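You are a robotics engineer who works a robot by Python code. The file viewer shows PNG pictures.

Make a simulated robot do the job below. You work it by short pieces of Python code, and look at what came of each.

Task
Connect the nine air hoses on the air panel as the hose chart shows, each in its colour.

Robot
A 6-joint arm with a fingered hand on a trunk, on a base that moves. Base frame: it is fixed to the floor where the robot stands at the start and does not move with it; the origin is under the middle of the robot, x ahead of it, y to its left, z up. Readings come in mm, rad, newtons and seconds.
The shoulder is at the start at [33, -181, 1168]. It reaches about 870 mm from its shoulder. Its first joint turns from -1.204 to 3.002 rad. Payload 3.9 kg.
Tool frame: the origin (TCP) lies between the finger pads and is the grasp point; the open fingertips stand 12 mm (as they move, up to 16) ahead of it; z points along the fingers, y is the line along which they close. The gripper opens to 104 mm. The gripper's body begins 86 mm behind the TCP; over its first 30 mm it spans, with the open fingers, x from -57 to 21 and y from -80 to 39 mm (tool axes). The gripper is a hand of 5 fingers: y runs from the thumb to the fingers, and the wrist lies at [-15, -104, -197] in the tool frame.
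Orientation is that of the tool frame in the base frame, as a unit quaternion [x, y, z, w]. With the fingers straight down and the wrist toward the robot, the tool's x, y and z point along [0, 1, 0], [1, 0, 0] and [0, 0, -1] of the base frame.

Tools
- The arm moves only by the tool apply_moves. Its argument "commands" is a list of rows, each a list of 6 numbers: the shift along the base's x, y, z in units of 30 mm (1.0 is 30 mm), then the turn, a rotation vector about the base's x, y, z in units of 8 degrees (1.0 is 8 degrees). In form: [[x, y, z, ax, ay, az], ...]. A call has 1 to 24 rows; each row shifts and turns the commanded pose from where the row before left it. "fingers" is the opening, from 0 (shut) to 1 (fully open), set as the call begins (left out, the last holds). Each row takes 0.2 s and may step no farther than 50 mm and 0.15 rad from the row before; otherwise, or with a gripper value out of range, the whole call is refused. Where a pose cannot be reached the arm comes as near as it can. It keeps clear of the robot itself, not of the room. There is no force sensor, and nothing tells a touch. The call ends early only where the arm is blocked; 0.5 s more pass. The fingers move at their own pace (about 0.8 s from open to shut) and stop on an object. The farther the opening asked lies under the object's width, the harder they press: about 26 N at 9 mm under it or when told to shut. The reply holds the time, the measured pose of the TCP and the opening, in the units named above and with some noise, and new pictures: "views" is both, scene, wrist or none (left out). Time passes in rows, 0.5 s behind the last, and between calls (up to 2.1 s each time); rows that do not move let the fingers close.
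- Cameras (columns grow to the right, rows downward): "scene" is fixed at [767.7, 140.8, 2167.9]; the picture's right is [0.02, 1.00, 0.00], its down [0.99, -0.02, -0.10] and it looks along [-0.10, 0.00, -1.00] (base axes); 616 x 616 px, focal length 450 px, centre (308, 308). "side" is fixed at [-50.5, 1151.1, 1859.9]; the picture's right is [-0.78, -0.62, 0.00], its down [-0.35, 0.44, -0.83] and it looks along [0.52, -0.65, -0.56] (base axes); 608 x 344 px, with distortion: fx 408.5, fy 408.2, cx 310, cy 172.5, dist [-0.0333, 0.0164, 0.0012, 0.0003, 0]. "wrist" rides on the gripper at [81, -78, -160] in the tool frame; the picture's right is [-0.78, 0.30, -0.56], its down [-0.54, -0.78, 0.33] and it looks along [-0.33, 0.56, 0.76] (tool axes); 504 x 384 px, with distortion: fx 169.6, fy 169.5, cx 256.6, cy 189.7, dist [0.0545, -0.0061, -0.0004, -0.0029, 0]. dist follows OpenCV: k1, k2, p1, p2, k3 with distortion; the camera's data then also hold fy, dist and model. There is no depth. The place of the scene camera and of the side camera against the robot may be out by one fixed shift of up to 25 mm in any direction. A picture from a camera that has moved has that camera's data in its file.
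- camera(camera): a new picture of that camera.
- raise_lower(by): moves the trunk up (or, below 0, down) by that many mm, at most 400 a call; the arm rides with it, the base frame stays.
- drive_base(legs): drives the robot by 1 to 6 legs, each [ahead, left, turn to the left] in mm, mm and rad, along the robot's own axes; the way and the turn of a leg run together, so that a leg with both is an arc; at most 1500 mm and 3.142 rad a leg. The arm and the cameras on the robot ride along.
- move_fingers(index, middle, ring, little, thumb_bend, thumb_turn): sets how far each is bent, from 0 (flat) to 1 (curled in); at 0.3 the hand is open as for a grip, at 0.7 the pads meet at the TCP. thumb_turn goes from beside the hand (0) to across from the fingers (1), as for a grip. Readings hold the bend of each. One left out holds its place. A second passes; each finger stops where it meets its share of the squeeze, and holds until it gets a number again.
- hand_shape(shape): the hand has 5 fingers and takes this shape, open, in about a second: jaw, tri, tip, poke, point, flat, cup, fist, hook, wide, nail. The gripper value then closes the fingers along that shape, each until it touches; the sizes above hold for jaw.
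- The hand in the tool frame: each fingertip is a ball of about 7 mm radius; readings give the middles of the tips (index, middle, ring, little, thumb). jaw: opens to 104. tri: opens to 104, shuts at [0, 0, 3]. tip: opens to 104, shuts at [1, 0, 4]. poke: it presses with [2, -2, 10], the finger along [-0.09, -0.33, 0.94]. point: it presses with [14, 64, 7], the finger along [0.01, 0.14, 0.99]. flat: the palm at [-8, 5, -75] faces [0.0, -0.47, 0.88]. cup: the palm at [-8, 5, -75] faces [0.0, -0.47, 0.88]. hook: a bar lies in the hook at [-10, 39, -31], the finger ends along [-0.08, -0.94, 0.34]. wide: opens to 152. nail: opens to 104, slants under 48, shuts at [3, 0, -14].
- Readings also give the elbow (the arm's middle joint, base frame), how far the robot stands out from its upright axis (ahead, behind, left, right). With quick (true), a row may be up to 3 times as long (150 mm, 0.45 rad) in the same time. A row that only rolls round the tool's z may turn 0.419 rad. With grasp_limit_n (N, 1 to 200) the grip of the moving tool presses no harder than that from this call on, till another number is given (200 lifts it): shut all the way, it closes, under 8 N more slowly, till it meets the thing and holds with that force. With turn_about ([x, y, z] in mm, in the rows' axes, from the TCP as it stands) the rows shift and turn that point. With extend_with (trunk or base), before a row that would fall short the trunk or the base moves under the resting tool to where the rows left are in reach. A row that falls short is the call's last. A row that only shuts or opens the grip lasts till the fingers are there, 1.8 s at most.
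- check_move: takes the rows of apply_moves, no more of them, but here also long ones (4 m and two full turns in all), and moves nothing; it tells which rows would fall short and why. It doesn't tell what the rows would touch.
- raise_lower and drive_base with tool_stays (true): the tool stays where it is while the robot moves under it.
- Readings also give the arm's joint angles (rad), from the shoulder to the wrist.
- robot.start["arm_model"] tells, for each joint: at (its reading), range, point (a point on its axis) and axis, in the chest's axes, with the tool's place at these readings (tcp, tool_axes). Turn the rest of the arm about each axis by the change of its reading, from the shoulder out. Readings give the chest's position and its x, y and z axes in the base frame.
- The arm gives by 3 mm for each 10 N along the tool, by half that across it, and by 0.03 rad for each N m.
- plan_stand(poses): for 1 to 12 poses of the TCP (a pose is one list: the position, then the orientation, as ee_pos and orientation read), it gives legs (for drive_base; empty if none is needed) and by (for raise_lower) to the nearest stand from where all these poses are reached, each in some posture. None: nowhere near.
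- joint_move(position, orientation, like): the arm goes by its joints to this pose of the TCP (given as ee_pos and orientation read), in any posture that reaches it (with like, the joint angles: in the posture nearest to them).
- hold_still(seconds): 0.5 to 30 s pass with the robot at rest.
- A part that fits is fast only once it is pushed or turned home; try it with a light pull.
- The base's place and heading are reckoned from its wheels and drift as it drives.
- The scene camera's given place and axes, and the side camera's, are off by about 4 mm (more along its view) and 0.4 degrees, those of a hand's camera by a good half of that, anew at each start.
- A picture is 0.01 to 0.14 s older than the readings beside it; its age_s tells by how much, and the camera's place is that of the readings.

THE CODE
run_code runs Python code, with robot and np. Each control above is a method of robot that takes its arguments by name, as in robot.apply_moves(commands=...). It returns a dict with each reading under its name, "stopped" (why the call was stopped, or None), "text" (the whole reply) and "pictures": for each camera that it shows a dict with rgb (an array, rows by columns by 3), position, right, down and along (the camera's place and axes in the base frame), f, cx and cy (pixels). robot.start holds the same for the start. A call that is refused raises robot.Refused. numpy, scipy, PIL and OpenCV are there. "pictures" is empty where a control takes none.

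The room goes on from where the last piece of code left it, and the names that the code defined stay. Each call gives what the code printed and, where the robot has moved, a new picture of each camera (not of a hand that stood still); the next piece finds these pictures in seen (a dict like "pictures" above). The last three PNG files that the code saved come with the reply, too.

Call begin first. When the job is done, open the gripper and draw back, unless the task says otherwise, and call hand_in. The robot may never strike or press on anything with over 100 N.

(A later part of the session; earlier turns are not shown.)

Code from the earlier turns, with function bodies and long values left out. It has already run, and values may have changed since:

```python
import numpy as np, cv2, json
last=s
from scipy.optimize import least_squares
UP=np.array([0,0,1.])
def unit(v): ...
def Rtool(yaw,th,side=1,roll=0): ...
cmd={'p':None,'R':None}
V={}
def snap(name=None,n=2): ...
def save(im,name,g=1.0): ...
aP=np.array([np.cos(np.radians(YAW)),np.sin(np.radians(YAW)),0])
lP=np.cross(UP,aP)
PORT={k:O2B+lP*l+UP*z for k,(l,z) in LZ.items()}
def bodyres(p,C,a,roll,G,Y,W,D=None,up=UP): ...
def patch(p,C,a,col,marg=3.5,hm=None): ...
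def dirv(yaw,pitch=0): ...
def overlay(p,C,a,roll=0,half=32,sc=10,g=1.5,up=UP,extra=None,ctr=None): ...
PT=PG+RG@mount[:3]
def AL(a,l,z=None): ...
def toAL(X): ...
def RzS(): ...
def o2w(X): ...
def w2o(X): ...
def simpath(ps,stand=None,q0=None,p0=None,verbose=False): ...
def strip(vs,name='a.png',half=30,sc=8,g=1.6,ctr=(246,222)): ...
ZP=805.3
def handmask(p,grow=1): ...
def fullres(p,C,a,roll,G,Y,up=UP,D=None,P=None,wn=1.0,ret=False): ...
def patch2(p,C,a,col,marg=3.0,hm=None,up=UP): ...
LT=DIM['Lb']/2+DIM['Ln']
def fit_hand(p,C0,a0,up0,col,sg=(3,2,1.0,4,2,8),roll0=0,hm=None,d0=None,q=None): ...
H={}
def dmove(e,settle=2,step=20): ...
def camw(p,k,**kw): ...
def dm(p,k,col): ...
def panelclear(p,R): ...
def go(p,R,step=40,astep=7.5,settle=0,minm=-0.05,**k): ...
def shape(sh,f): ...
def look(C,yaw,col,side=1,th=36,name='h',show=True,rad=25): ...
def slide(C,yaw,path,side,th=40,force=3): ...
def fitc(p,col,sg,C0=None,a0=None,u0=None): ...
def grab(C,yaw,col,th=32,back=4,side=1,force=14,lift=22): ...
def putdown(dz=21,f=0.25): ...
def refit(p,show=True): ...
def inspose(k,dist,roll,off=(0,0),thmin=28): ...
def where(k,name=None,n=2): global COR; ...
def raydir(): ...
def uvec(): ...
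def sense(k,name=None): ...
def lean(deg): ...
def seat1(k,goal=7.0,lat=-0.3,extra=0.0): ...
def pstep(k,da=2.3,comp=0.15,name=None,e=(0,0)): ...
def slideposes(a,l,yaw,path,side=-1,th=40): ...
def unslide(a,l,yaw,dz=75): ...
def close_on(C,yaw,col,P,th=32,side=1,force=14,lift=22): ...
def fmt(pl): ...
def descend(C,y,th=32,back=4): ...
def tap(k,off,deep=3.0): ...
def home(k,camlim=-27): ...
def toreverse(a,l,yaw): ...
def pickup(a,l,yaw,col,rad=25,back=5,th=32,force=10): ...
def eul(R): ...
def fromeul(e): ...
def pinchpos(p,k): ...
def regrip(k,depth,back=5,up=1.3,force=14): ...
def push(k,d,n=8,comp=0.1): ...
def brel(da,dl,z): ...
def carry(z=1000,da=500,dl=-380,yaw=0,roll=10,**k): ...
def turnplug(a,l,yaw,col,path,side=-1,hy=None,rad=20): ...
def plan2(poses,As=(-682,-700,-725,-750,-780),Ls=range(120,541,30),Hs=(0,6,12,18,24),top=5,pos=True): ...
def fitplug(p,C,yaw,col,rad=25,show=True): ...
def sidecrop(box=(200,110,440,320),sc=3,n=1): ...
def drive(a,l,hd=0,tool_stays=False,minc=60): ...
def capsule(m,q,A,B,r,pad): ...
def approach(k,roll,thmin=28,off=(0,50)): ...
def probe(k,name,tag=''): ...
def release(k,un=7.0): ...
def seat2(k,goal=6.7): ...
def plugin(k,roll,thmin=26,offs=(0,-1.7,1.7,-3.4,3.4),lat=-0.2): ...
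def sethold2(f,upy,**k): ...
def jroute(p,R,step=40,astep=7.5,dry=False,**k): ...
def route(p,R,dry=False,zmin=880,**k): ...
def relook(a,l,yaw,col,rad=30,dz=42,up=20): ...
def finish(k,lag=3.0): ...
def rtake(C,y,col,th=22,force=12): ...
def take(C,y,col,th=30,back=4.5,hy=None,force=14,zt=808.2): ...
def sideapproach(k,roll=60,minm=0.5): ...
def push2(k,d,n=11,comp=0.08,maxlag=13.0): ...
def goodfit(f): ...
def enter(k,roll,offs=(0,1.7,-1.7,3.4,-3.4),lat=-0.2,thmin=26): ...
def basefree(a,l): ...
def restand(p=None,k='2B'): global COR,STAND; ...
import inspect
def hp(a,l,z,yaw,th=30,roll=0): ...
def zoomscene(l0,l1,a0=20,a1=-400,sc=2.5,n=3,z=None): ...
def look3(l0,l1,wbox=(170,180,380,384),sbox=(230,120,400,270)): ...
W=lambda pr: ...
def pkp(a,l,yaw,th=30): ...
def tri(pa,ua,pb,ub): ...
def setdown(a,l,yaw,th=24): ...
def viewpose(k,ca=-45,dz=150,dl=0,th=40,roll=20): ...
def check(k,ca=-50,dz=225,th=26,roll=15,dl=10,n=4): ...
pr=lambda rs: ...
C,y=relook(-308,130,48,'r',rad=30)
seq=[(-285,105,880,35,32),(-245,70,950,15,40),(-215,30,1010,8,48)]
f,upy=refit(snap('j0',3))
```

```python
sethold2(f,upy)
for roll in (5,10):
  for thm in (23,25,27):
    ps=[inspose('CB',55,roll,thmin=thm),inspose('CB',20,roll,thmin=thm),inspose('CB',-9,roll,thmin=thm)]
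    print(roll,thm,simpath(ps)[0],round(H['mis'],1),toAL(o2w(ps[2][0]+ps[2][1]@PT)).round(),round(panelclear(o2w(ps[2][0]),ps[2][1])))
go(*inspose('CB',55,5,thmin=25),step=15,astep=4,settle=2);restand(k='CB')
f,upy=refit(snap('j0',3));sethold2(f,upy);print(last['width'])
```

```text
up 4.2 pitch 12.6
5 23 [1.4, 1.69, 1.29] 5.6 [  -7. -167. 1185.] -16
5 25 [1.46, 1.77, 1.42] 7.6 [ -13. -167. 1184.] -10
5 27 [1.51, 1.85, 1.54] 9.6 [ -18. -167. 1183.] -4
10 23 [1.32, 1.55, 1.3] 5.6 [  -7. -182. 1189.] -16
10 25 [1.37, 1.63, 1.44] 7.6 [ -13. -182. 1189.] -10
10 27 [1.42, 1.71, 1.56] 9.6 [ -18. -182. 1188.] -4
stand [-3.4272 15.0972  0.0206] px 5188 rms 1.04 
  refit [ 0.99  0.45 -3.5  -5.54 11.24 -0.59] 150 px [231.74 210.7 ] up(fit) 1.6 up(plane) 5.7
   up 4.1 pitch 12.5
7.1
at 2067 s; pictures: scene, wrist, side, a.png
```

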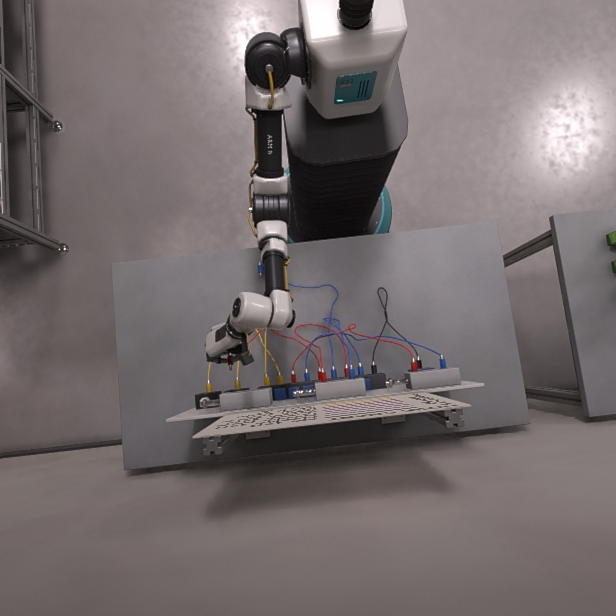

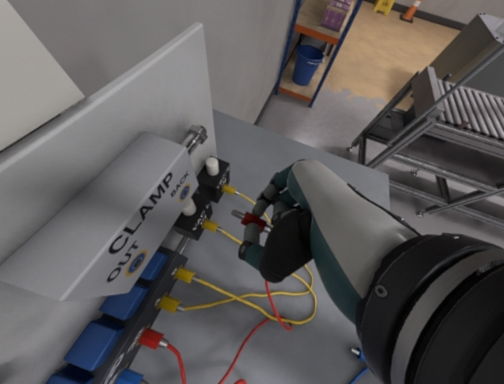

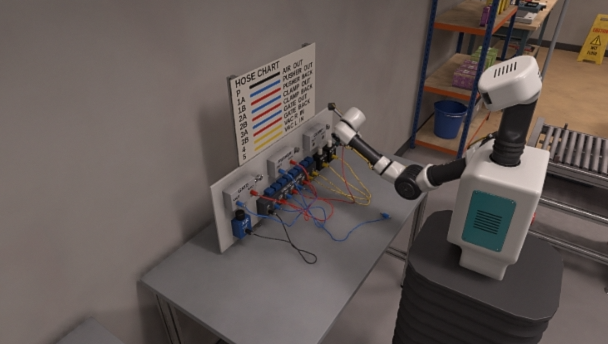

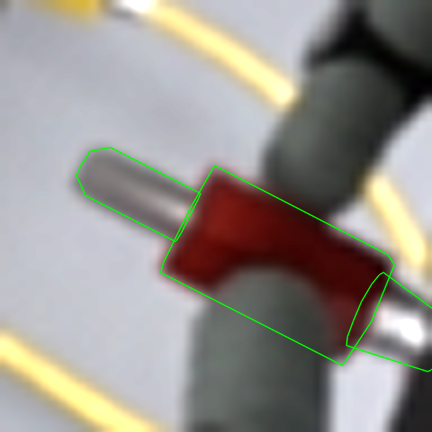

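```python
ok=plugin('CB',5,thmin=26,offs=(-0.6,-2.3,1.1,-4.0,2.8));print(ok)
```

```text
refit [ 1.26  0.58 -2.33 -1.81 16.61 -7.51] 262 px [231.23 210.69] up(fit) 5.1 up(plane) 5.3
   up 5.7 pitch 16.1
tap -0.6 from [-2.5 -0.5 -0.3] to [ 1.5 -0.9 -0.8] shift [1.8 0.8] dep -0.6 dm 0.31 w 8.0
  refit [ 0.04  1.02 -3.78 -4.92 16.01 -6.5 ] 170 px [232.67 211.03] up(fit) 3.4 up(plane) 5.6
   up 5.0 pitch 14.5
tap -2.3 from [-2.7 -1.  -2. ] to [ 0.7 -2.  -3. ] shift [1.  0.2] dep -0.4 dm 0.18 w 7.4
  refit [ 0.41  3.65  3.84 -5.89 22.11 -1.41] 332 px [232.23 208.52] up(fit) 13.6 up(plane) 11.0
   fit rejected
tap 1.1 from [-2.6 -0.1  1.6] to [ 2.4 -0.2  0.4] shift [0.4 0. ] dep 2.0 dm 2.39 w 7.4
   cmd 3.0 dm 2.44 dep 2.0 nose [ 2.4 -0.1  0.5] pinch [-25.5  -3.1   0.9] shift [0.4 0. ] w 7.4 cam -25
  lev cmd 4.3 dm 2.66 dep 2.3 nose [ 3.2 -0.1  1.2] pinch [-24.7  -3.2   1.6] shift [0.8 0.4] w 7.4 cam -25
  lev cmd 5.6 dm 2.8 dep 2.6 nose [ 3.4 -0.3  2.1] pinch [-24.4  -3.3   2.4] shift [0.6 0.6] w 6.4 cam -24
  lev cmd 6.9 dm 5.79 dep 5.9 nose [6.9 0.2 2.7] pinch [-21.3  -2.6   3.3] shift [0.8 0.4] w 6.2 cam -22
  lev cmd 8.2 dm 6.72 dep 6.6 nose [ 7.9 -0.1  4. ] pinch [-20.   -2.7   4.5] shift [1.2 0.4] w 6.1 cam -20
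open [-17.8  -4.2   5.7] dm 3.16
regrip [-40.5  -0.2   0.4] [-41.2  -0.4   0.9] w 7.6 dm 2.71
NOT HOME
False
at 2093 s; pictures: scene, wrist, side, a.png
```

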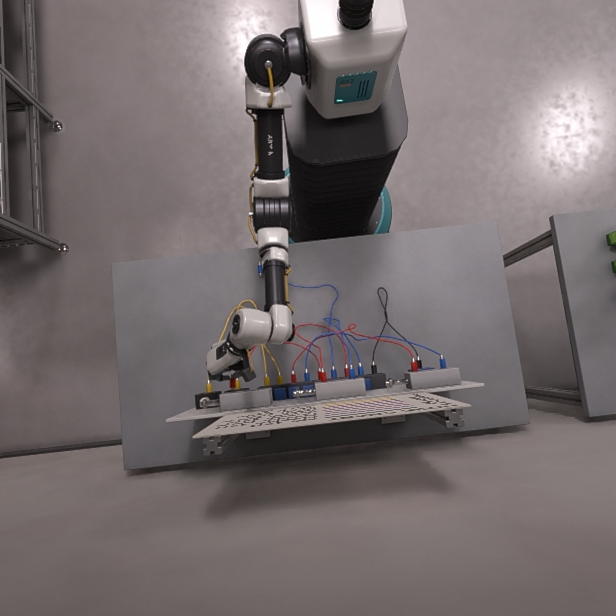

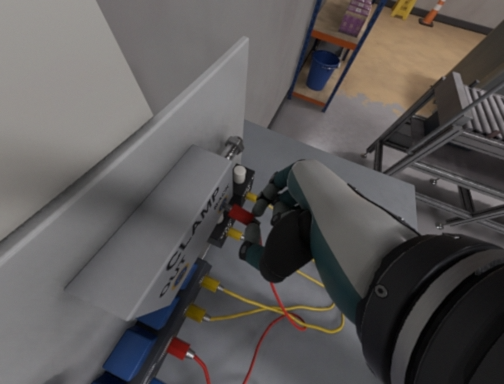

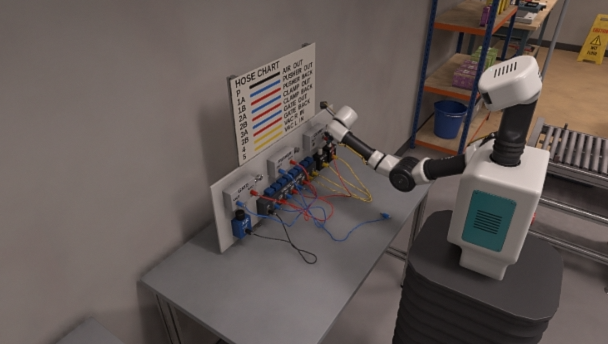

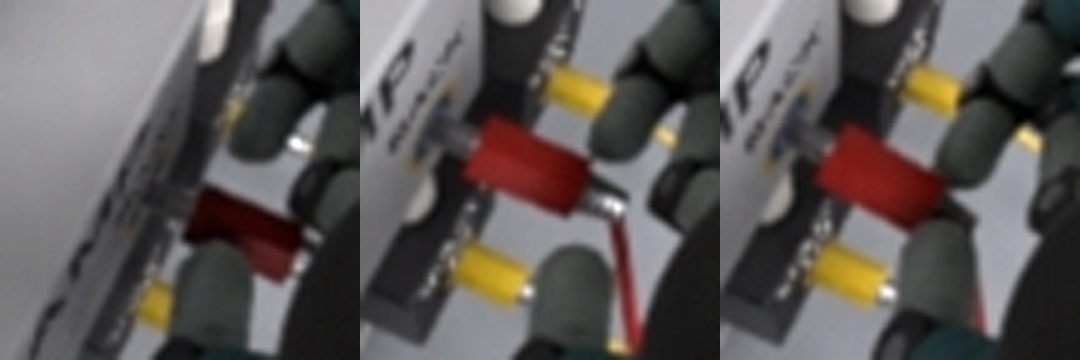

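```python
print(last['width'],last['fingertips'])
p=snap('e0',5);q=camw(p,'CB',maskplug=False)
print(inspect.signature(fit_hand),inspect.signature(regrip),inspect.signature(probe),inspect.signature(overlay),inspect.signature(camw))
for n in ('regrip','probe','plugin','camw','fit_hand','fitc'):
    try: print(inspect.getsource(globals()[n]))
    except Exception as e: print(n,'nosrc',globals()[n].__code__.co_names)
strip(['d1','e0'],ctr=(245,215),half=36,sc=9,g=1.8)
```

```text
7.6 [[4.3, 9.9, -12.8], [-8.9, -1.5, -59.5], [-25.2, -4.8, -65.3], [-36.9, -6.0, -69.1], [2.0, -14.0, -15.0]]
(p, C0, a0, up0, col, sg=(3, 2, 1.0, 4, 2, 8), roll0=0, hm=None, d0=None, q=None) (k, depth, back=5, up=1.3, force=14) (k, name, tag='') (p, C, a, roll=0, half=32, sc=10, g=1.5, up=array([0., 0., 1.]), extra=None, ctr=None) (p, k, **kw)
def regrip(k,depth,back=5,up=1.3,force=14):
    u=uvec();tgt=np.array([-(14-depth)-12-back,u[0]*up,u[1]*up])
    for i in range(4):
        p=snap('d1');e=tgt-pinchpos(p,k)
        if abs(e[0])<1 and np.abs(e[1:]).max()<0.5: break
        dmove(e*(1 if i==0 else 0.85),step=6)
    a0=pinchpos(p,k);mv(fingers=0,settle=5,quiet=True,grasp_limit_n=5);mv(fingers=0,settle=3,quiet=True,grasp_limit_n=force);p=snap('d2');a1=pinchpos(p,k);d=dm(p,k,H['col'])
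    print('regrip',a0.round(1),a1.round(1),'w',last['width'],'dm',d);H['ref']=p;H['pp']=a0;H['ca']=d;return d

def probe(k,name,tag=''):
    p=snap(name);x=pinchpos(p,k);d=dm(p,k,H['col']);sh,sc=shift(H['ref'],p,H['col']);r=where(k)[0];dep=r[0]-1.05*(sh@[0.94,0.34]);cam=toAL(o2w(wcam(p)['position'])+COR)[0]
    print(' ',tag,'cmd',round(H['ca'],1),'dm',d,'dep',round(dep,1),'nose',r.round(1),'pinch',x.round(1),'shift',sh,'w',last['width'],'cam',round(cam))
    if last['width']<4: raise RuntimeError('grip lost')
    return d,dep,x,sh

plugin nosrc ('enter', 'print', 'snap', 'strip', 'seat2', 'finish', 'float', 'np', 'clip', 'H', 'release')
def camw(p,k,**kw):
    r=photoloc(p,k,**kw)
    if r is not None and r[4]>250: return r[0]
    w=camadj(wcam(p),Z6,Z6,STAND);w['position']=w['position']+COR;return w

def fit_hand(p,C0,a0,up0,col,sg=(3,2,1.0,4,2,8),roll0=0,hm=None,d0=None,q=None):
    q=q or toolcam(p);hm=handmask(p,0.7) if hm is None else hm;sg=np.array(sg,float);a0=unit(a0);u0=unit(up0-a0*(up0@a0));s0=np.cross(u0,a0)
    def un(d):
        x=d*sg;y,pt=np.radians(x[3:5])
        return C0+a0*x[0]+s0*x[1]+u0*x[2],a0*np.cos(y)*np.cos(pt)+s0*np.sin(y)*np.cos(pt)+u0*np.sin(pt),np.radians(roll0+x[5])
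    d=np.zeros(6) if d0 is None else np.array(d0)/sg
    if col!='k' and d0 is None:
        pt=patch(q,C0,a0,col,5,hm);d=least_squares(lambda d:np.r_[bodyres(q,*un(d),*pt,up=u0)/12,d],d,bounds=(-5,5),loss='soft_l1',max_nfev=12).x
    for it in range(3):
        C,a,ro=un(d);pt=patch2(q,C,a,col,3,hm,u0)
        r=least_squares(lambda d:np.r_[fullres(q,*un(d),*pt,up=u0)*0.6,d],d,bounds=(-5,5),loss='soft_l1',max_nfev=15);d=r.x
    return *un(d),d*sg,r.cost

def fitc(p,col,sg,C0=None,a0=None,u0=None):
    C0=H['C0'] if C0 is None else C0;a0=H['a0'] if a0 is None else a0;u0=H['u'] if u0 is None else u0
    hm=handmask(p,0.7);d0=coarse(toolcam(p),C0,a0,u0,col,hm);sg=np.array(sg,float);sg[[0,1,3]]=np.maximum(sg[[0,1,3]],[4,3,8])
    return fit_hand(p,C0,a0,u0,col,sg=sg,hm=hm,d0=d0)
at 2093 s; pictures: a.png
```

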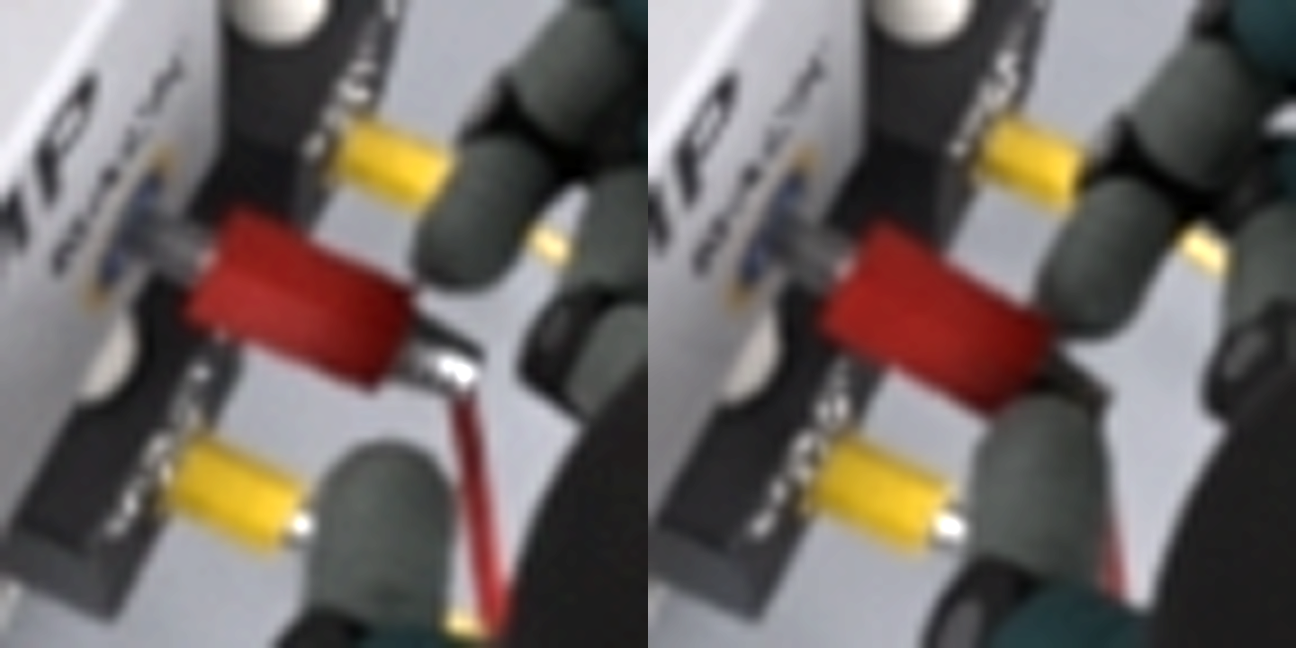

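```python
def fitport(p,k,col,x0=(3,0,8),show=None):
    q=dict(camw(p,k,maskplug=False));q['rgb']=p['rgb'];hm=handmask(p,0.7)
    def un(x):
        y,pt=np.radians(x[1:3]);a=aP*np.cos(y)*np.cos(pt)+lP*np.sin(y)*np.cos(pt)+UP*np.sin(pt)
        N=PORT[k]+a*x[0]+lP*x[4]+UP*x[5];return N-a*LT,a,np.radians(x[3])
    best=None
    for y0,p0 in ((x0[1],x0[2]),(x0[1]-8,x0[2]),(x0[1],x0[2]+10),(x0[1]-8,x0[2]-8)):
        x=np.array([x0[0],y0,p0,0,0,0.]);pri=lambda x:np.array([x[4]/0.25,x[5]/0.25,x[3]/15])
        C,a,ro=un(x);u0=unit(UP-a*(UP@a));pt=patch(q,C,a,col,5,hm)
        x=least_squares(lambda x:np.r_[bodyres(q,*un(x),*pt,up=u0)/12,pri(x)],x,loss='soft_l1',max_nfev=15,x_scale=[2,5,5,10,.3,.3]).x
        for it in range(2):
            C,a,ro=un(x);pt=patch2(q,C,a,col,3,hm,u0)
            r=least_squares(lambda x:np.r_[fullres(q,*un(x),*pt,up=u0)*0.6,pri(x)],x,loss='soft_l1',max_nfev=15,x_scale=[2,5,5,10,.3,.3]);x=r.x
        if best is None or r.cost<best[0]: best=(r.cost,x)
    x=best[1];C,a,ro=un(x);rel=lambda X:np.array([(X-PORT[k])@aP,(X-PORT[k])@lP,(X-PORT[k])[2]])
    print('depth,yaw,pitch,roll',x[:4].round(1),'cost',round(best[0]),'centre',rel(C).round(1),'ferrule',rel(C-a*18).round(1),'pinch',pinchpos(p,k).round(1))
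    return x,rel(C),rel(C-a*18),overlay(q,C,a,ro,half=30,sc=8,g=1.8)
o1=fitport(V['d1'],'CB','r');o2=fitport(V['e0'],'CB','r');save(np.hstack([o1[3],o2[3]]),'a.png')
```

```text
depth,yaw,pitch,roll [  4.    4.7  13.5 -35.9] cost 702 centre [-21.3  -1.4  -4.6] ferrule [-38.7  -2.9  -8.8] pinch [-40.5  -0.2   0.4]
depth,yaw,pitch,roll [ 3.1 -1.3  6.6 -7. ] cost 610 centre [-22.7   0.7  -2.4] ferrule [-40.6   1.1  -4.5] pinch [-41.2  -0.4   0.9]
at 2093 s; pictures: a.png
```

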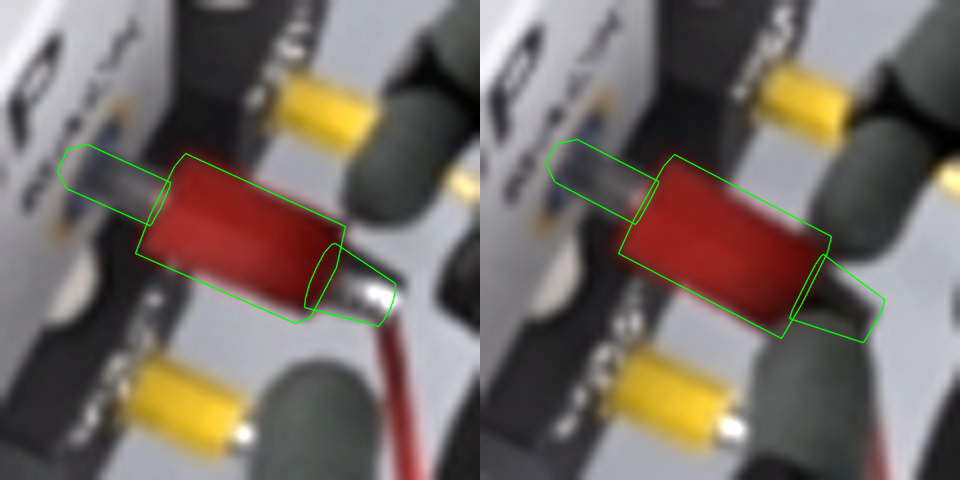

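```python
names=['e0']
for i,e in enumerate([(1.5,-0.6,1.3),(1.5,-0.4,1.3),(1.5,0,1.0)]):
    dmove(e,settle=1);p=snap('e%d'%(i+1),3);names.append('e%d'%(i+1))
    print('dm',dm(p,'CB','r'),'pinch',pinchpos(p,'CB').round(1),'w',last['width'],last['fingertips'][0],last['fingertips'][4])
    if last['width']<2 or last['width']>9.5: break
strip(names,ctr=(243,214),half=30,sc=6,g=1.8)
```

```text
dm 3.25 pinch [-40.3  -0.7   1.8] w 7.6 [4.3, 9.9, -12.8] [2.3, -13.7, -14.9]
dm 5.7 pinch [-38.1  -0.9   3.7] w 7.6 [4.3, 9.9, -12.8] [2.3, -13.7, -14.9]
dm 6.65 pinch [-37.2  -1.1   4.2] w 7.6 [4.3, 9.9, -12.8] [2.3, -13.7, -14.9]
at 2095 s; pictures: scene, wrist, side, a.png
```

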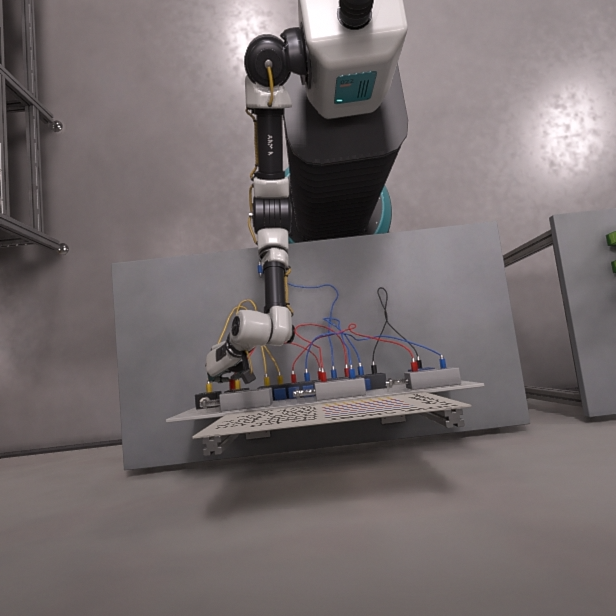

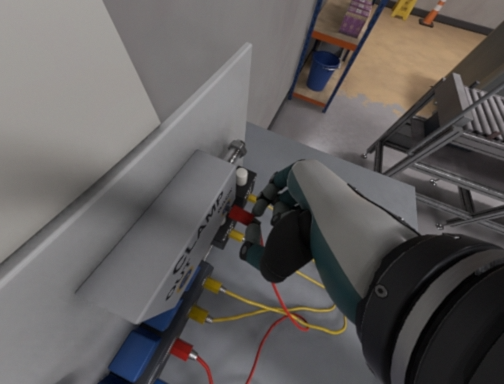

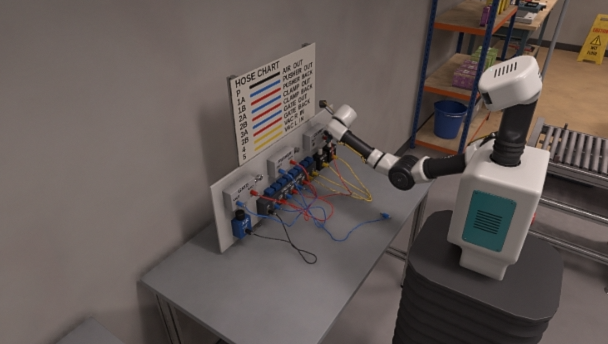

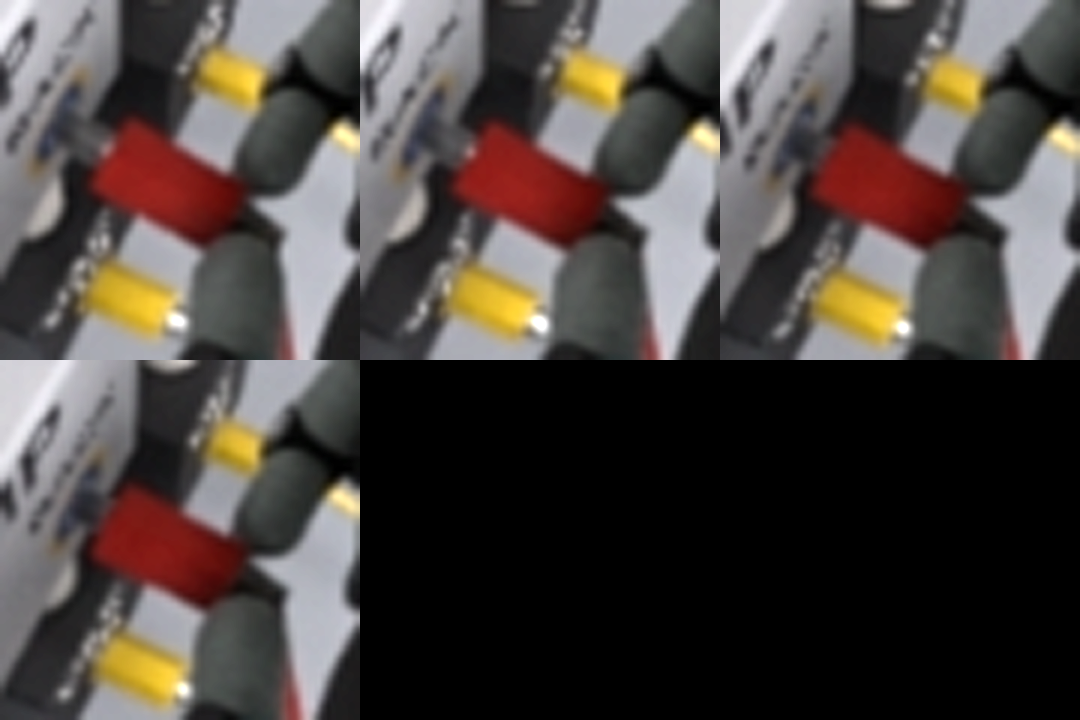

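```python
names=['e3']
for i,e in enumerate([(1.5,-0.6,0.2),(1.5,-0.5,0.0),(1.5,-0.2,0.0)]):
    dmove(e,settle=1);p=snap('e%d'%(i+4),3);names.append('e%d'%(i+4));d=dm(p,'CB','r')
    print('dm',d,'pinch',pinchpos(p,'CB').round(1),'w',last['width'],last['fingertips'][0],last['fingertips'][4])
    if last['width']<2 or last['width']>9.0 or d>8.2 or last['fingertips'][0][0]>6.2: break
o=fitport(p,'CB','r',x0=(8,0,3))
strip(names,ctr=(243,214),half=30,sc=6,g=1.8)
```

```text
dm 7.16 pinch [-36.6  -1.5   4.1] w 7.6 [4.3, 9.9, -12.8] [2.3, -13.7, -14.9]
dm 7.79 pinch [-35.5  -2.    3.6] w 7.7 [4.3, 9.9, -12.8] [0.7, -14.0, -14.6]
dm 8.38 pinch [-34.9  -2.2   3.4] w 7.7 [4.3, 9.9, -12.8] [0.7, -14.0, -14.6]
depth,yaw,pitch,roll [ 8.6  1.6  5.3 -7.9] cost 604 centre [-17.2  -0.5  -1.2] ferrule [-35.2  -1.   -2.9] pinch [-34.9  -2.2   3.4]
at 2096 s; pictures: scene, wrist, side, a.png
```

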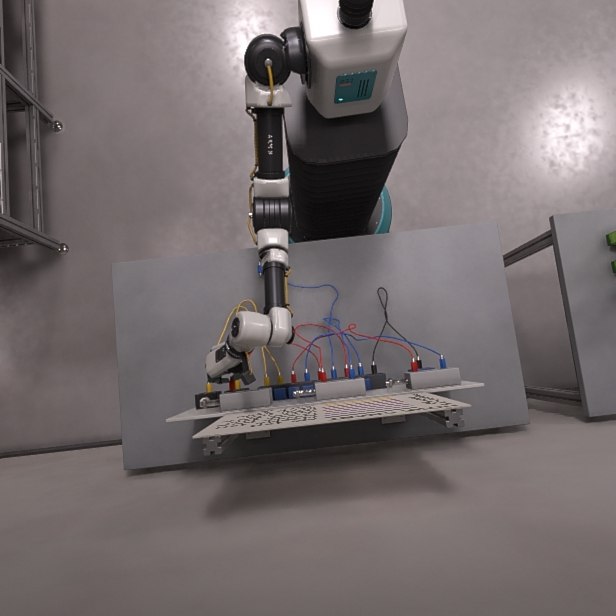

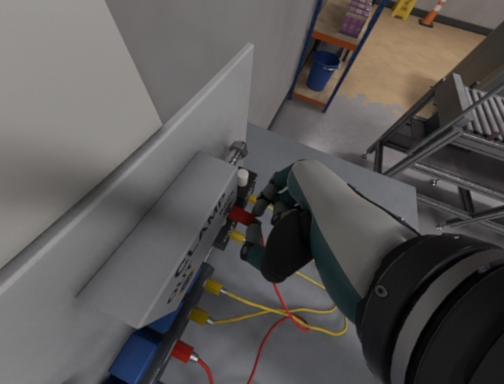

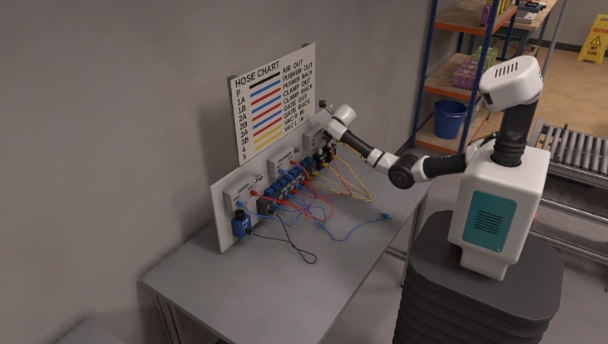

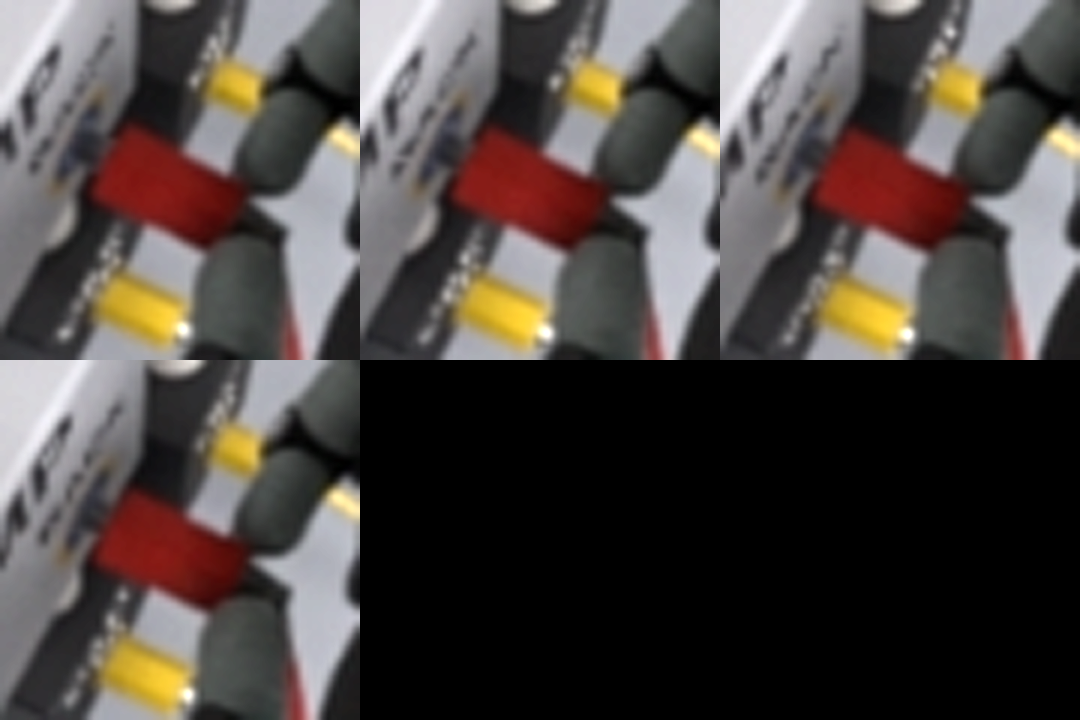

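```python
names=[];ca=11.7;prev=8.4
for i in range(6):
    da=2.2 if prev<12.3 else 1.8
    dmove((da,0.08*da,0.05*da),settle=1);ca+=da;p=snap('e%d'%(i+7),3);names.append('e%d'%(i+7));d=dm(p,'CB','r');ft=last['fingertips']
    print('cmd',round(ca,1),'dm',d,'pinch',pinchpos(p,'CB').round(1),'w',last['width'],ft[0],ft[4])
    if last['width']<2 or last['width']>9.3 or ft[0][0]>6.2 or ca-d>11.5: break
    if prev>12.8 and d>12.8 and d-prev<0.5 and ca-d>7.5: print('home');break
    prev=d
strip(names[-3:],ctr=(243,214),half=30,sc=6,g=1.8)
```

```text
cmd 13.9 dm 8.93 pinch [-34.   -2.1   3.8] w 7.7 [4.3, 9.9, -12.8] [1.4, -13.6, -14.6]
cmd 16.1 dm 12.07 pinch [-31.2  -1.7   4.7] w 7.8 [4.3, 9.9, -12.8] [1.1, -14.7, -15.5]
cmd 18.3 dm 13.69 pinch [-29.6  -1.8   4.7] w 7.9 [4.3, 9.9, -12.8] [1.1, -14.7, -15.5]
cmd 20.1 dm 13.81 pinch [-29.2  -2.    4.9] w 8.0 [4.3, 9.9, -12.8] [0.6, -12.7, -14.5]
cmd 21.9 dm 13.92 pinch [-28.6  -2.    5.5] w 8.0 [4.4, 10.7, -13.7] [-0.5, -12.4, -15.2]
home
at 2099 s; pictures: scene, wrist, side, a.png
```

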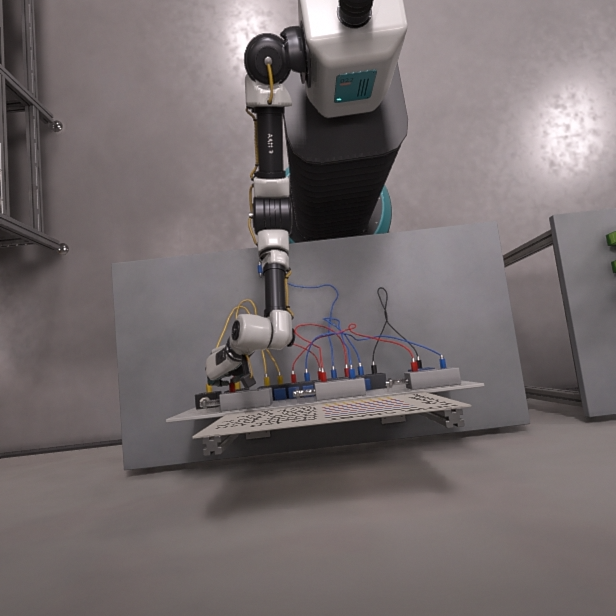

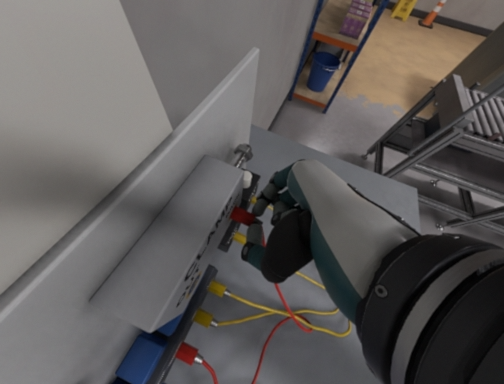

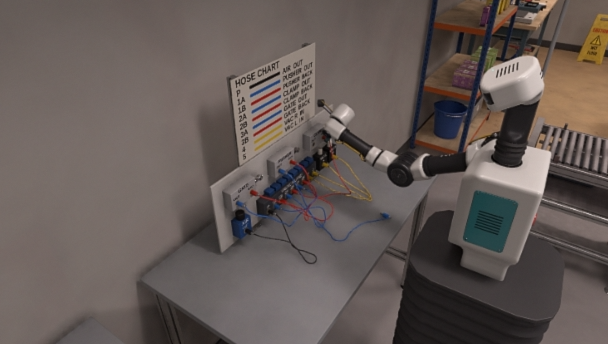

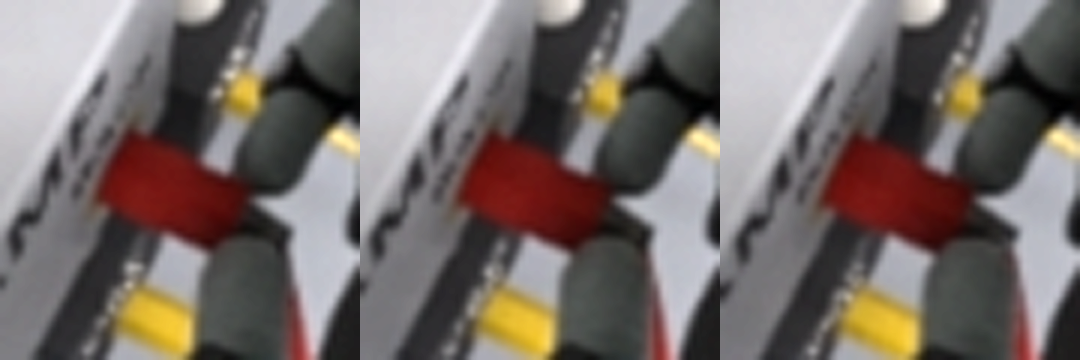

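```python
release('CB',un=6.0)
route(*hp(-130,-300,1080,5,36),step=25,settle=2)
save(zoomscene(250,-400,a1=-440,sc=2.0),'m.png')
```

```text
released dm 13.92 13.7
at 2106 s; pictures: scene, wrist, side, m.png
```

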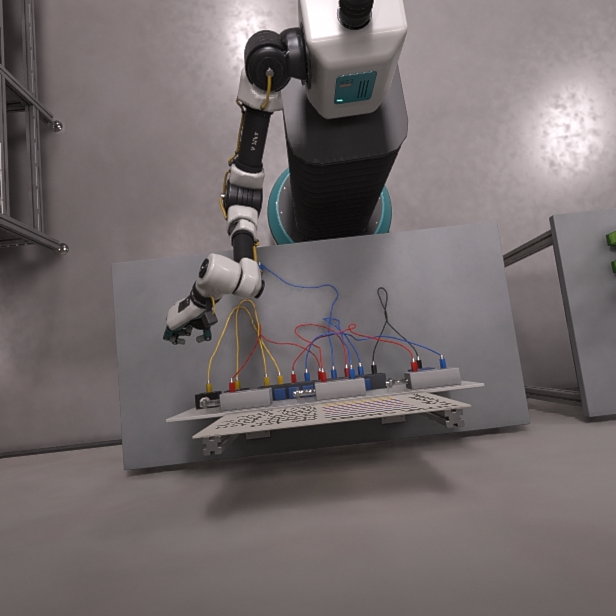

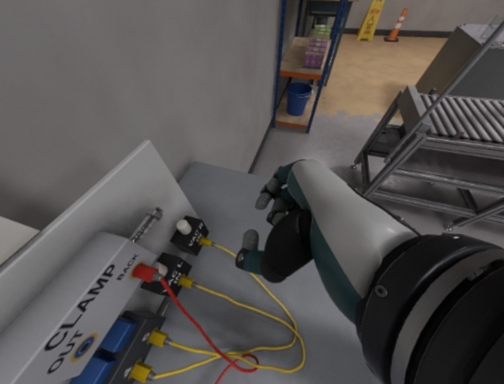

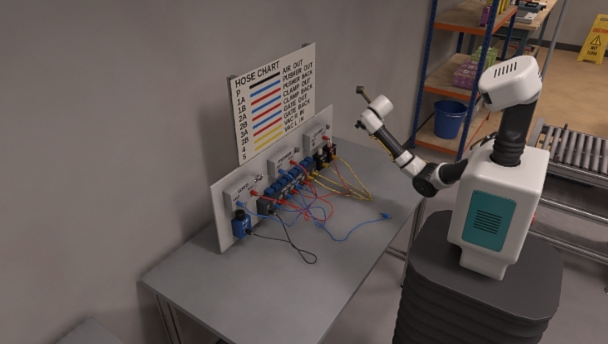

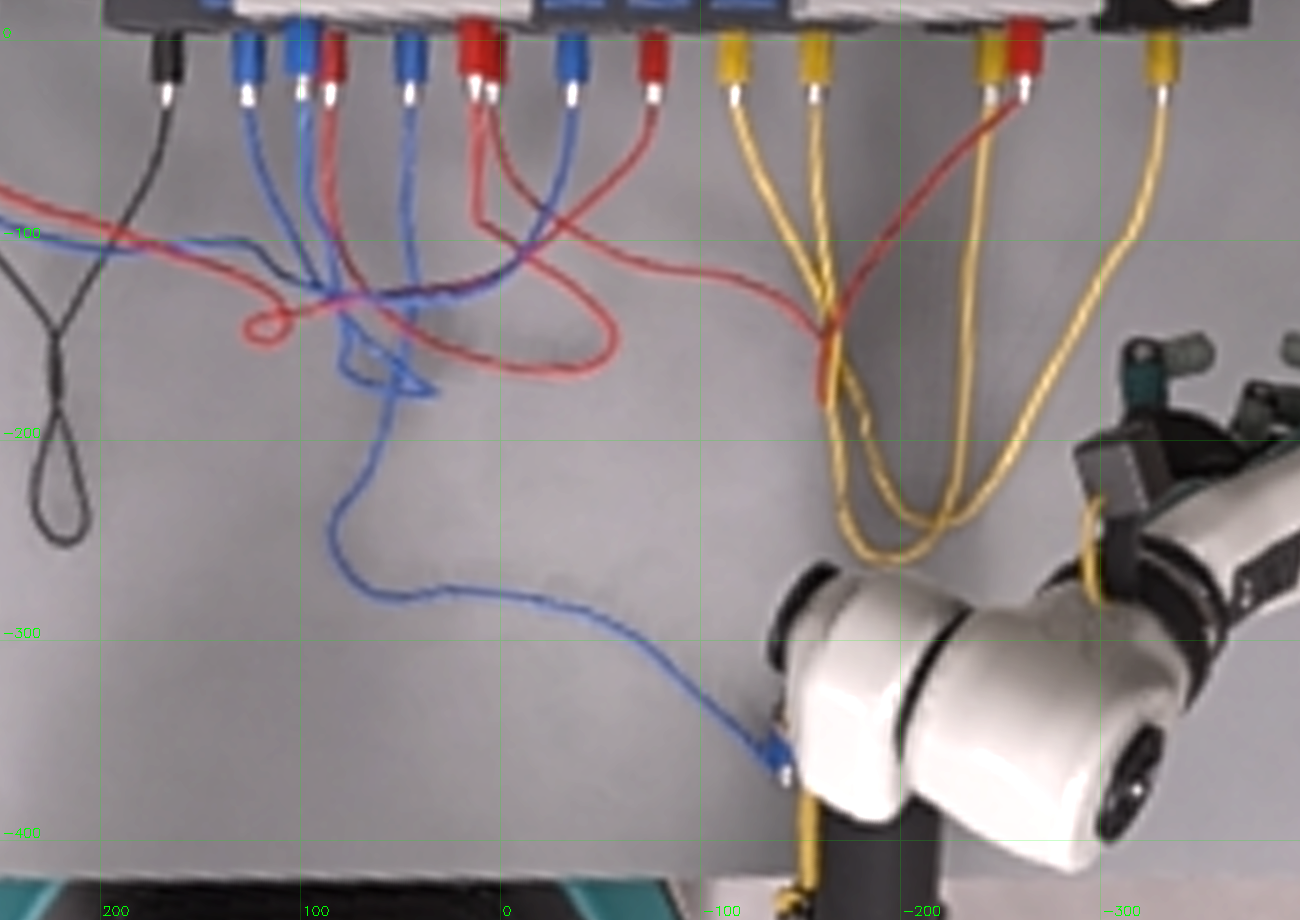

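```python
path=[(-325,-135,-10),(-290,-110,-20),(-250,-85,-15)]
ps=slideposes(-347,-141,10,path,1)+pkp(-250,-85,-12)
P0,R0=ps[0];ps.append((P0+UP*45-dirv(10)*45,R0))
print(pr(plan2(ps,As=(-760,-800,-840,-880,-920),Ls=range(80,400,40),Hs=(0,6,12),top=6)))
```

```text
[(1.07, 1.37, -760.0, 320.0, 0.0), (1.07, 1.25, -840.0, 280.0, 0.0), (1.06, 1.57, -800.0, 280.0, 6.0), (1.06, 1.7, -800.0, 320.0, 0.0), (1.06, 1.33, -840.0, 240.0, 6.0), (1.05, 1.3, -800.0, 240.0, 12.0)]
at 2106 s; pictures: none, as the robot has not moved
```

```python
drive(-800,300,4);print(toAL(o2w(cmd['p'])).round());restand(k='3B')
shape('tip',0.28);C=w2o(AL(-347,-141,ZP))
route(*hp(-300,-140,980,5,38),step=25)
route(C+UP*85-dirv(8)*5,Rtool(8,40,1))
C,y=look(C,10,'b',side=1,th=40,rad=25)
```

```text
base a,l,hd [-804.7  300.2    4.1]
[-201. -111. 1079.]
stand [-3.5982 16.6407  0.0206] px 8469 rms 1.6 REJECTED
plug [-349.1 -144.   805.3] yaw 0.8 1.2 e 1.95 175
at 2118 s; pictures: scene, wrist, side, h.png
```

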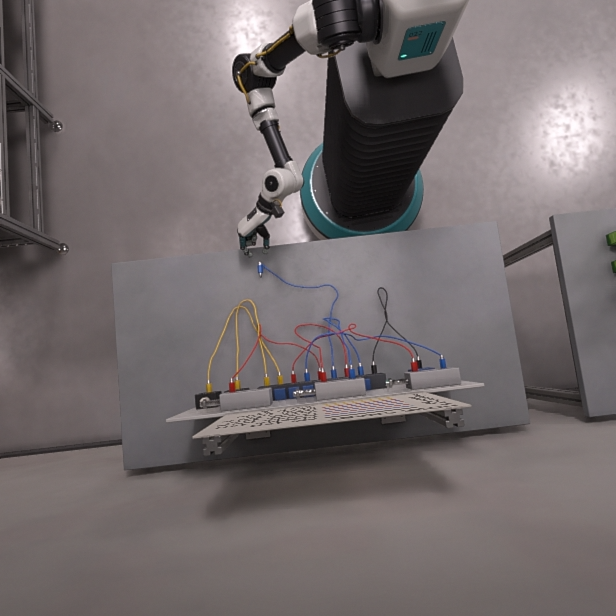

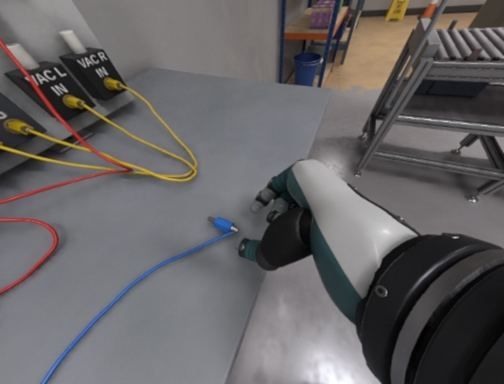

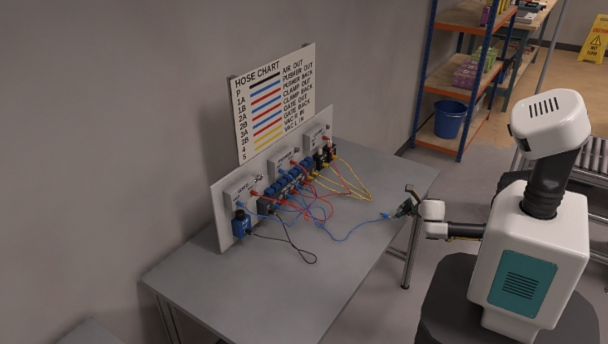

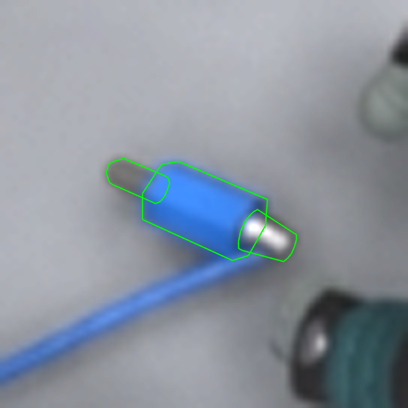

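```python
path=[(-325,-140,-12),(-285,-120,-20),(-240,-92,-15)]
print(simpath([(w2o(a),b) for a,b in slideposes(-349,-144,1,path,1)])[0])
slide(C,y,path,1);go(cmd['p']+UP*40,cmd['R'])
C,y=relook(-240,-92,-15,'b',rad=30)
save(zoomscene(250,-400,a1=-440,sc=1.5),'m.png')
```

```text
[2.23, 1.93, 1.77, 1.83]
slide widths 5.2 5.3
plug [-226.4  -97.5  805.3] yaw 13.7 14.9 e 1.31 134
at 2138 s; pictures: scene, wrist, side, h.png, m.png
```

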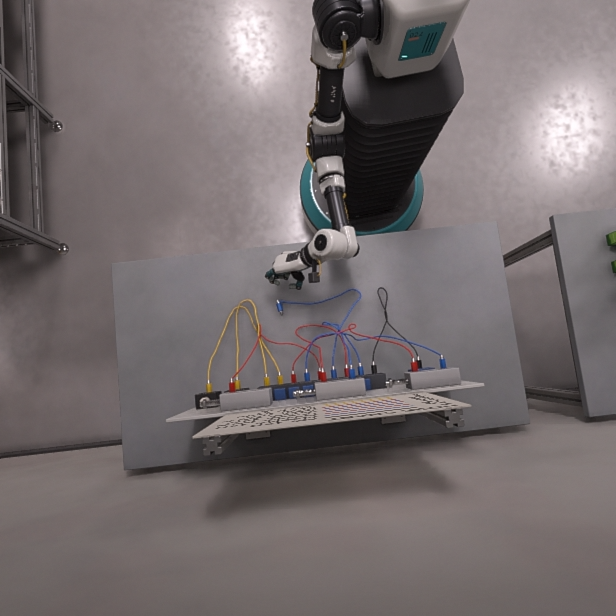

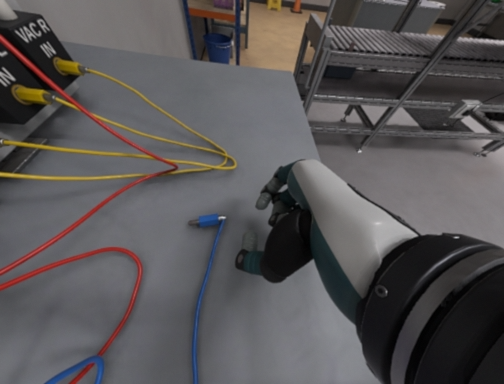

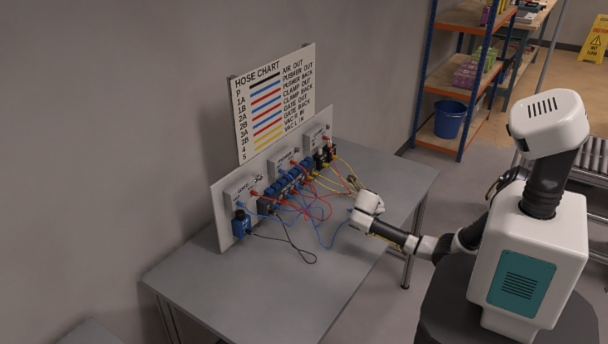

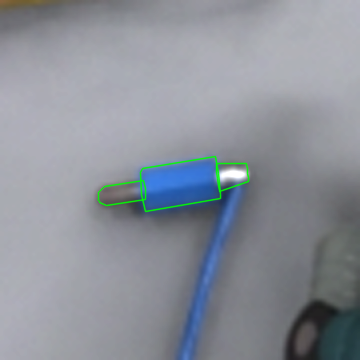

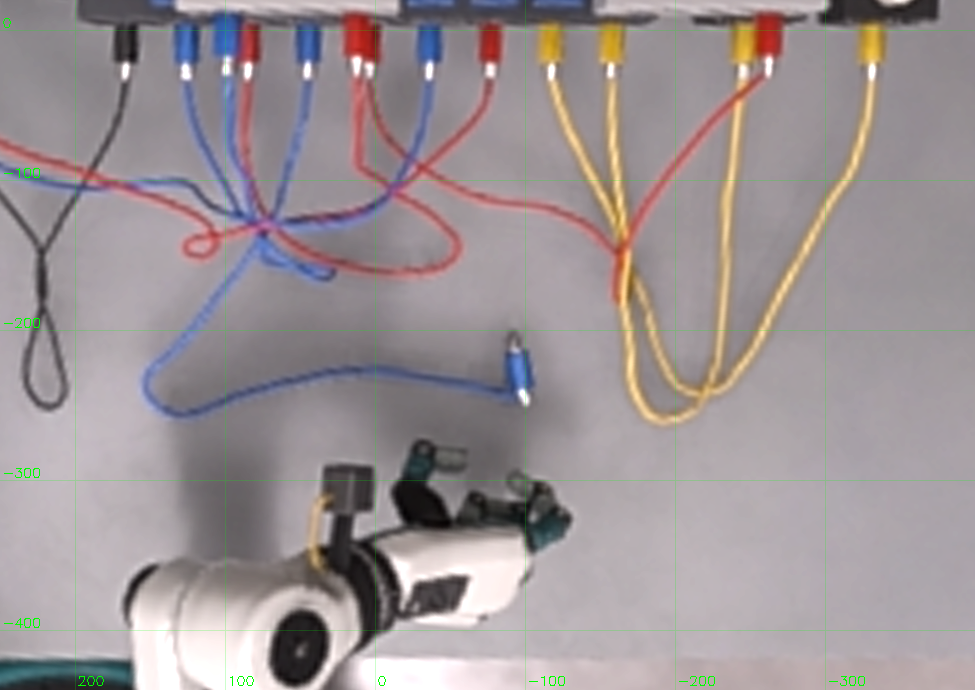

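```python
go(cmd['p']+UP*20,cmd['R']);shape('tip',0.28)
C,y=look(C,y,'b',side=1,th=40,rad=20,show=False)
path=[(-226,-104,-5),(-232,-110,-28)]
print(simpath([(w2o(a),b) for a,b in slideposes(-226,-97,15,path,1)+pkp(-235,-108,-28)])[0])
slide(C+dirv(y)*2.5,y,path,1);go(cmd['p']+UP*40,cmd['R'])
C,y=relook(-234,-108,-25,'b',rad=30)
```

```text
plug [-224.9  -97.4  805.3] yaw 14.1 14.8 e 1.71 130
[2.51, 2.33, 1.21, 1.12, 1.55]
slide widths 8.0 6.6
plug [-235.3 -105.9  805.3] yaw -27.0 -26.1 e 0.87 81
at 2164 s; pictures: scene, wrist, side, h.png
```

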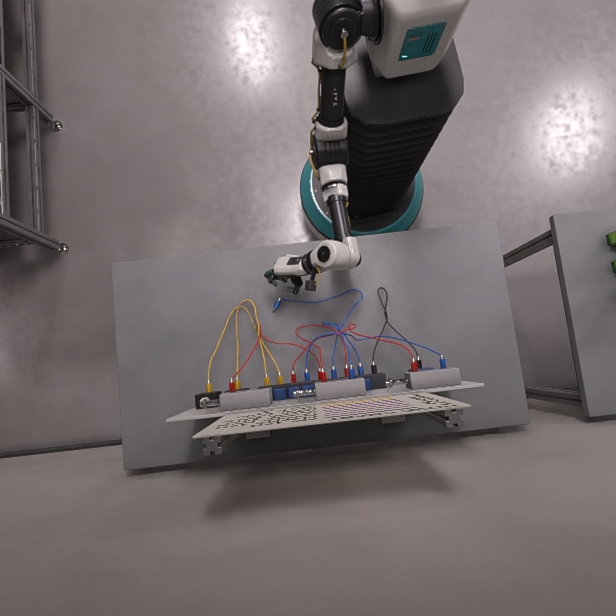

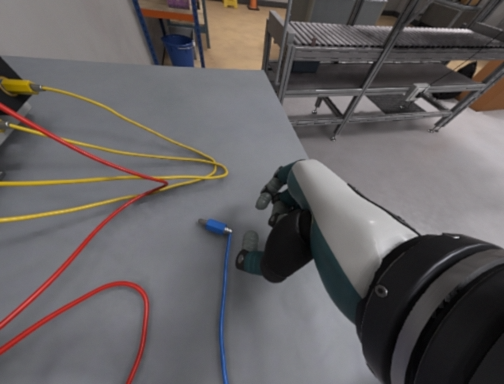

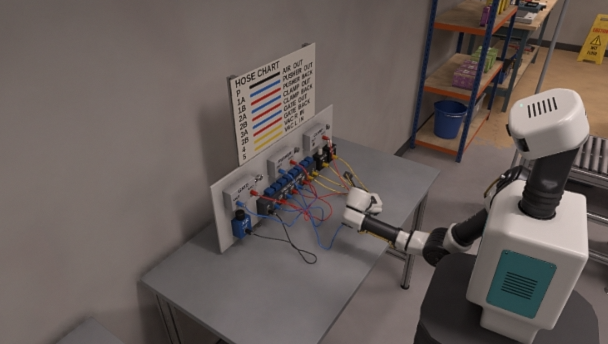

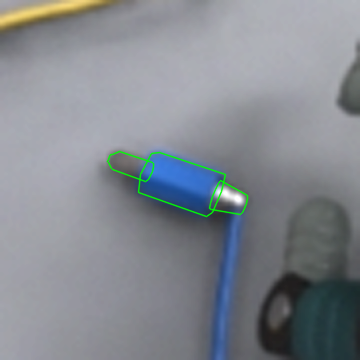

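```python
take(C,y,'b')
go(cmd['p']+UP*25,cmd['R'],step=12,settle=1)
f,upy=refit(snap('j0',3));sethold2(f,upy);print(last['width'])
for roll in (0,5):
    poses=[W(hp(-170,-130,1000,0,40)),W(inspose('CO',90,roll,off=(0,20),thmin=26)),W(inspose('CO',30,roll,thmin=26)),W(inspose('CO',-9,roll,thmin=26))]
    print(roll,pr(plan2(poses,As=(-690,-715,-745),Ls=range(110,330,30),Hs=(0,4,8),top=3)))
```

```text
at 9 mm: moved [1.  1.5 0. ] yaw -1.2
touch z 808.0 back 6.0 lateral -0.9 yaw -0.6
widths 10.0 10.0 8.9
  open [ 0.26 -0.52 -1.15  0.82  2.24 -1.64] 101 held [ -0.32   1.    -2.07   5.69   0.88 -17.47] 77 nose up -0.1 -1.7
  hold: nose [27.38 -2.73  4.92] up -1.5 pitch -1.4 yaw 4.7 lever 31.7
  refit [ -0.17   1.15  -2.13   6.09   1.8  -16.55] 101 px [228.73 213.79] up(fit) -1.3 up(plane) -5.4
   up -2.9 pitch -3.0
8.9
0 [(1.14, 1.56, -715.0, 290.0, 4.0), (1.14, 1.39, -715.0, 320.0, 4.0), (1.13, 1.46, -715.0, 260.0, 4.0)]
5 [(1.14, 1.39, -715.0, 290.0, 4.0), (1.14, 1.39, -715.0, 320.0, 4.0), (1.13, 1.27, -715.0, 260.0, 4.0)]
at 2173 s; pictures: scene, wrist, side, a.png
```

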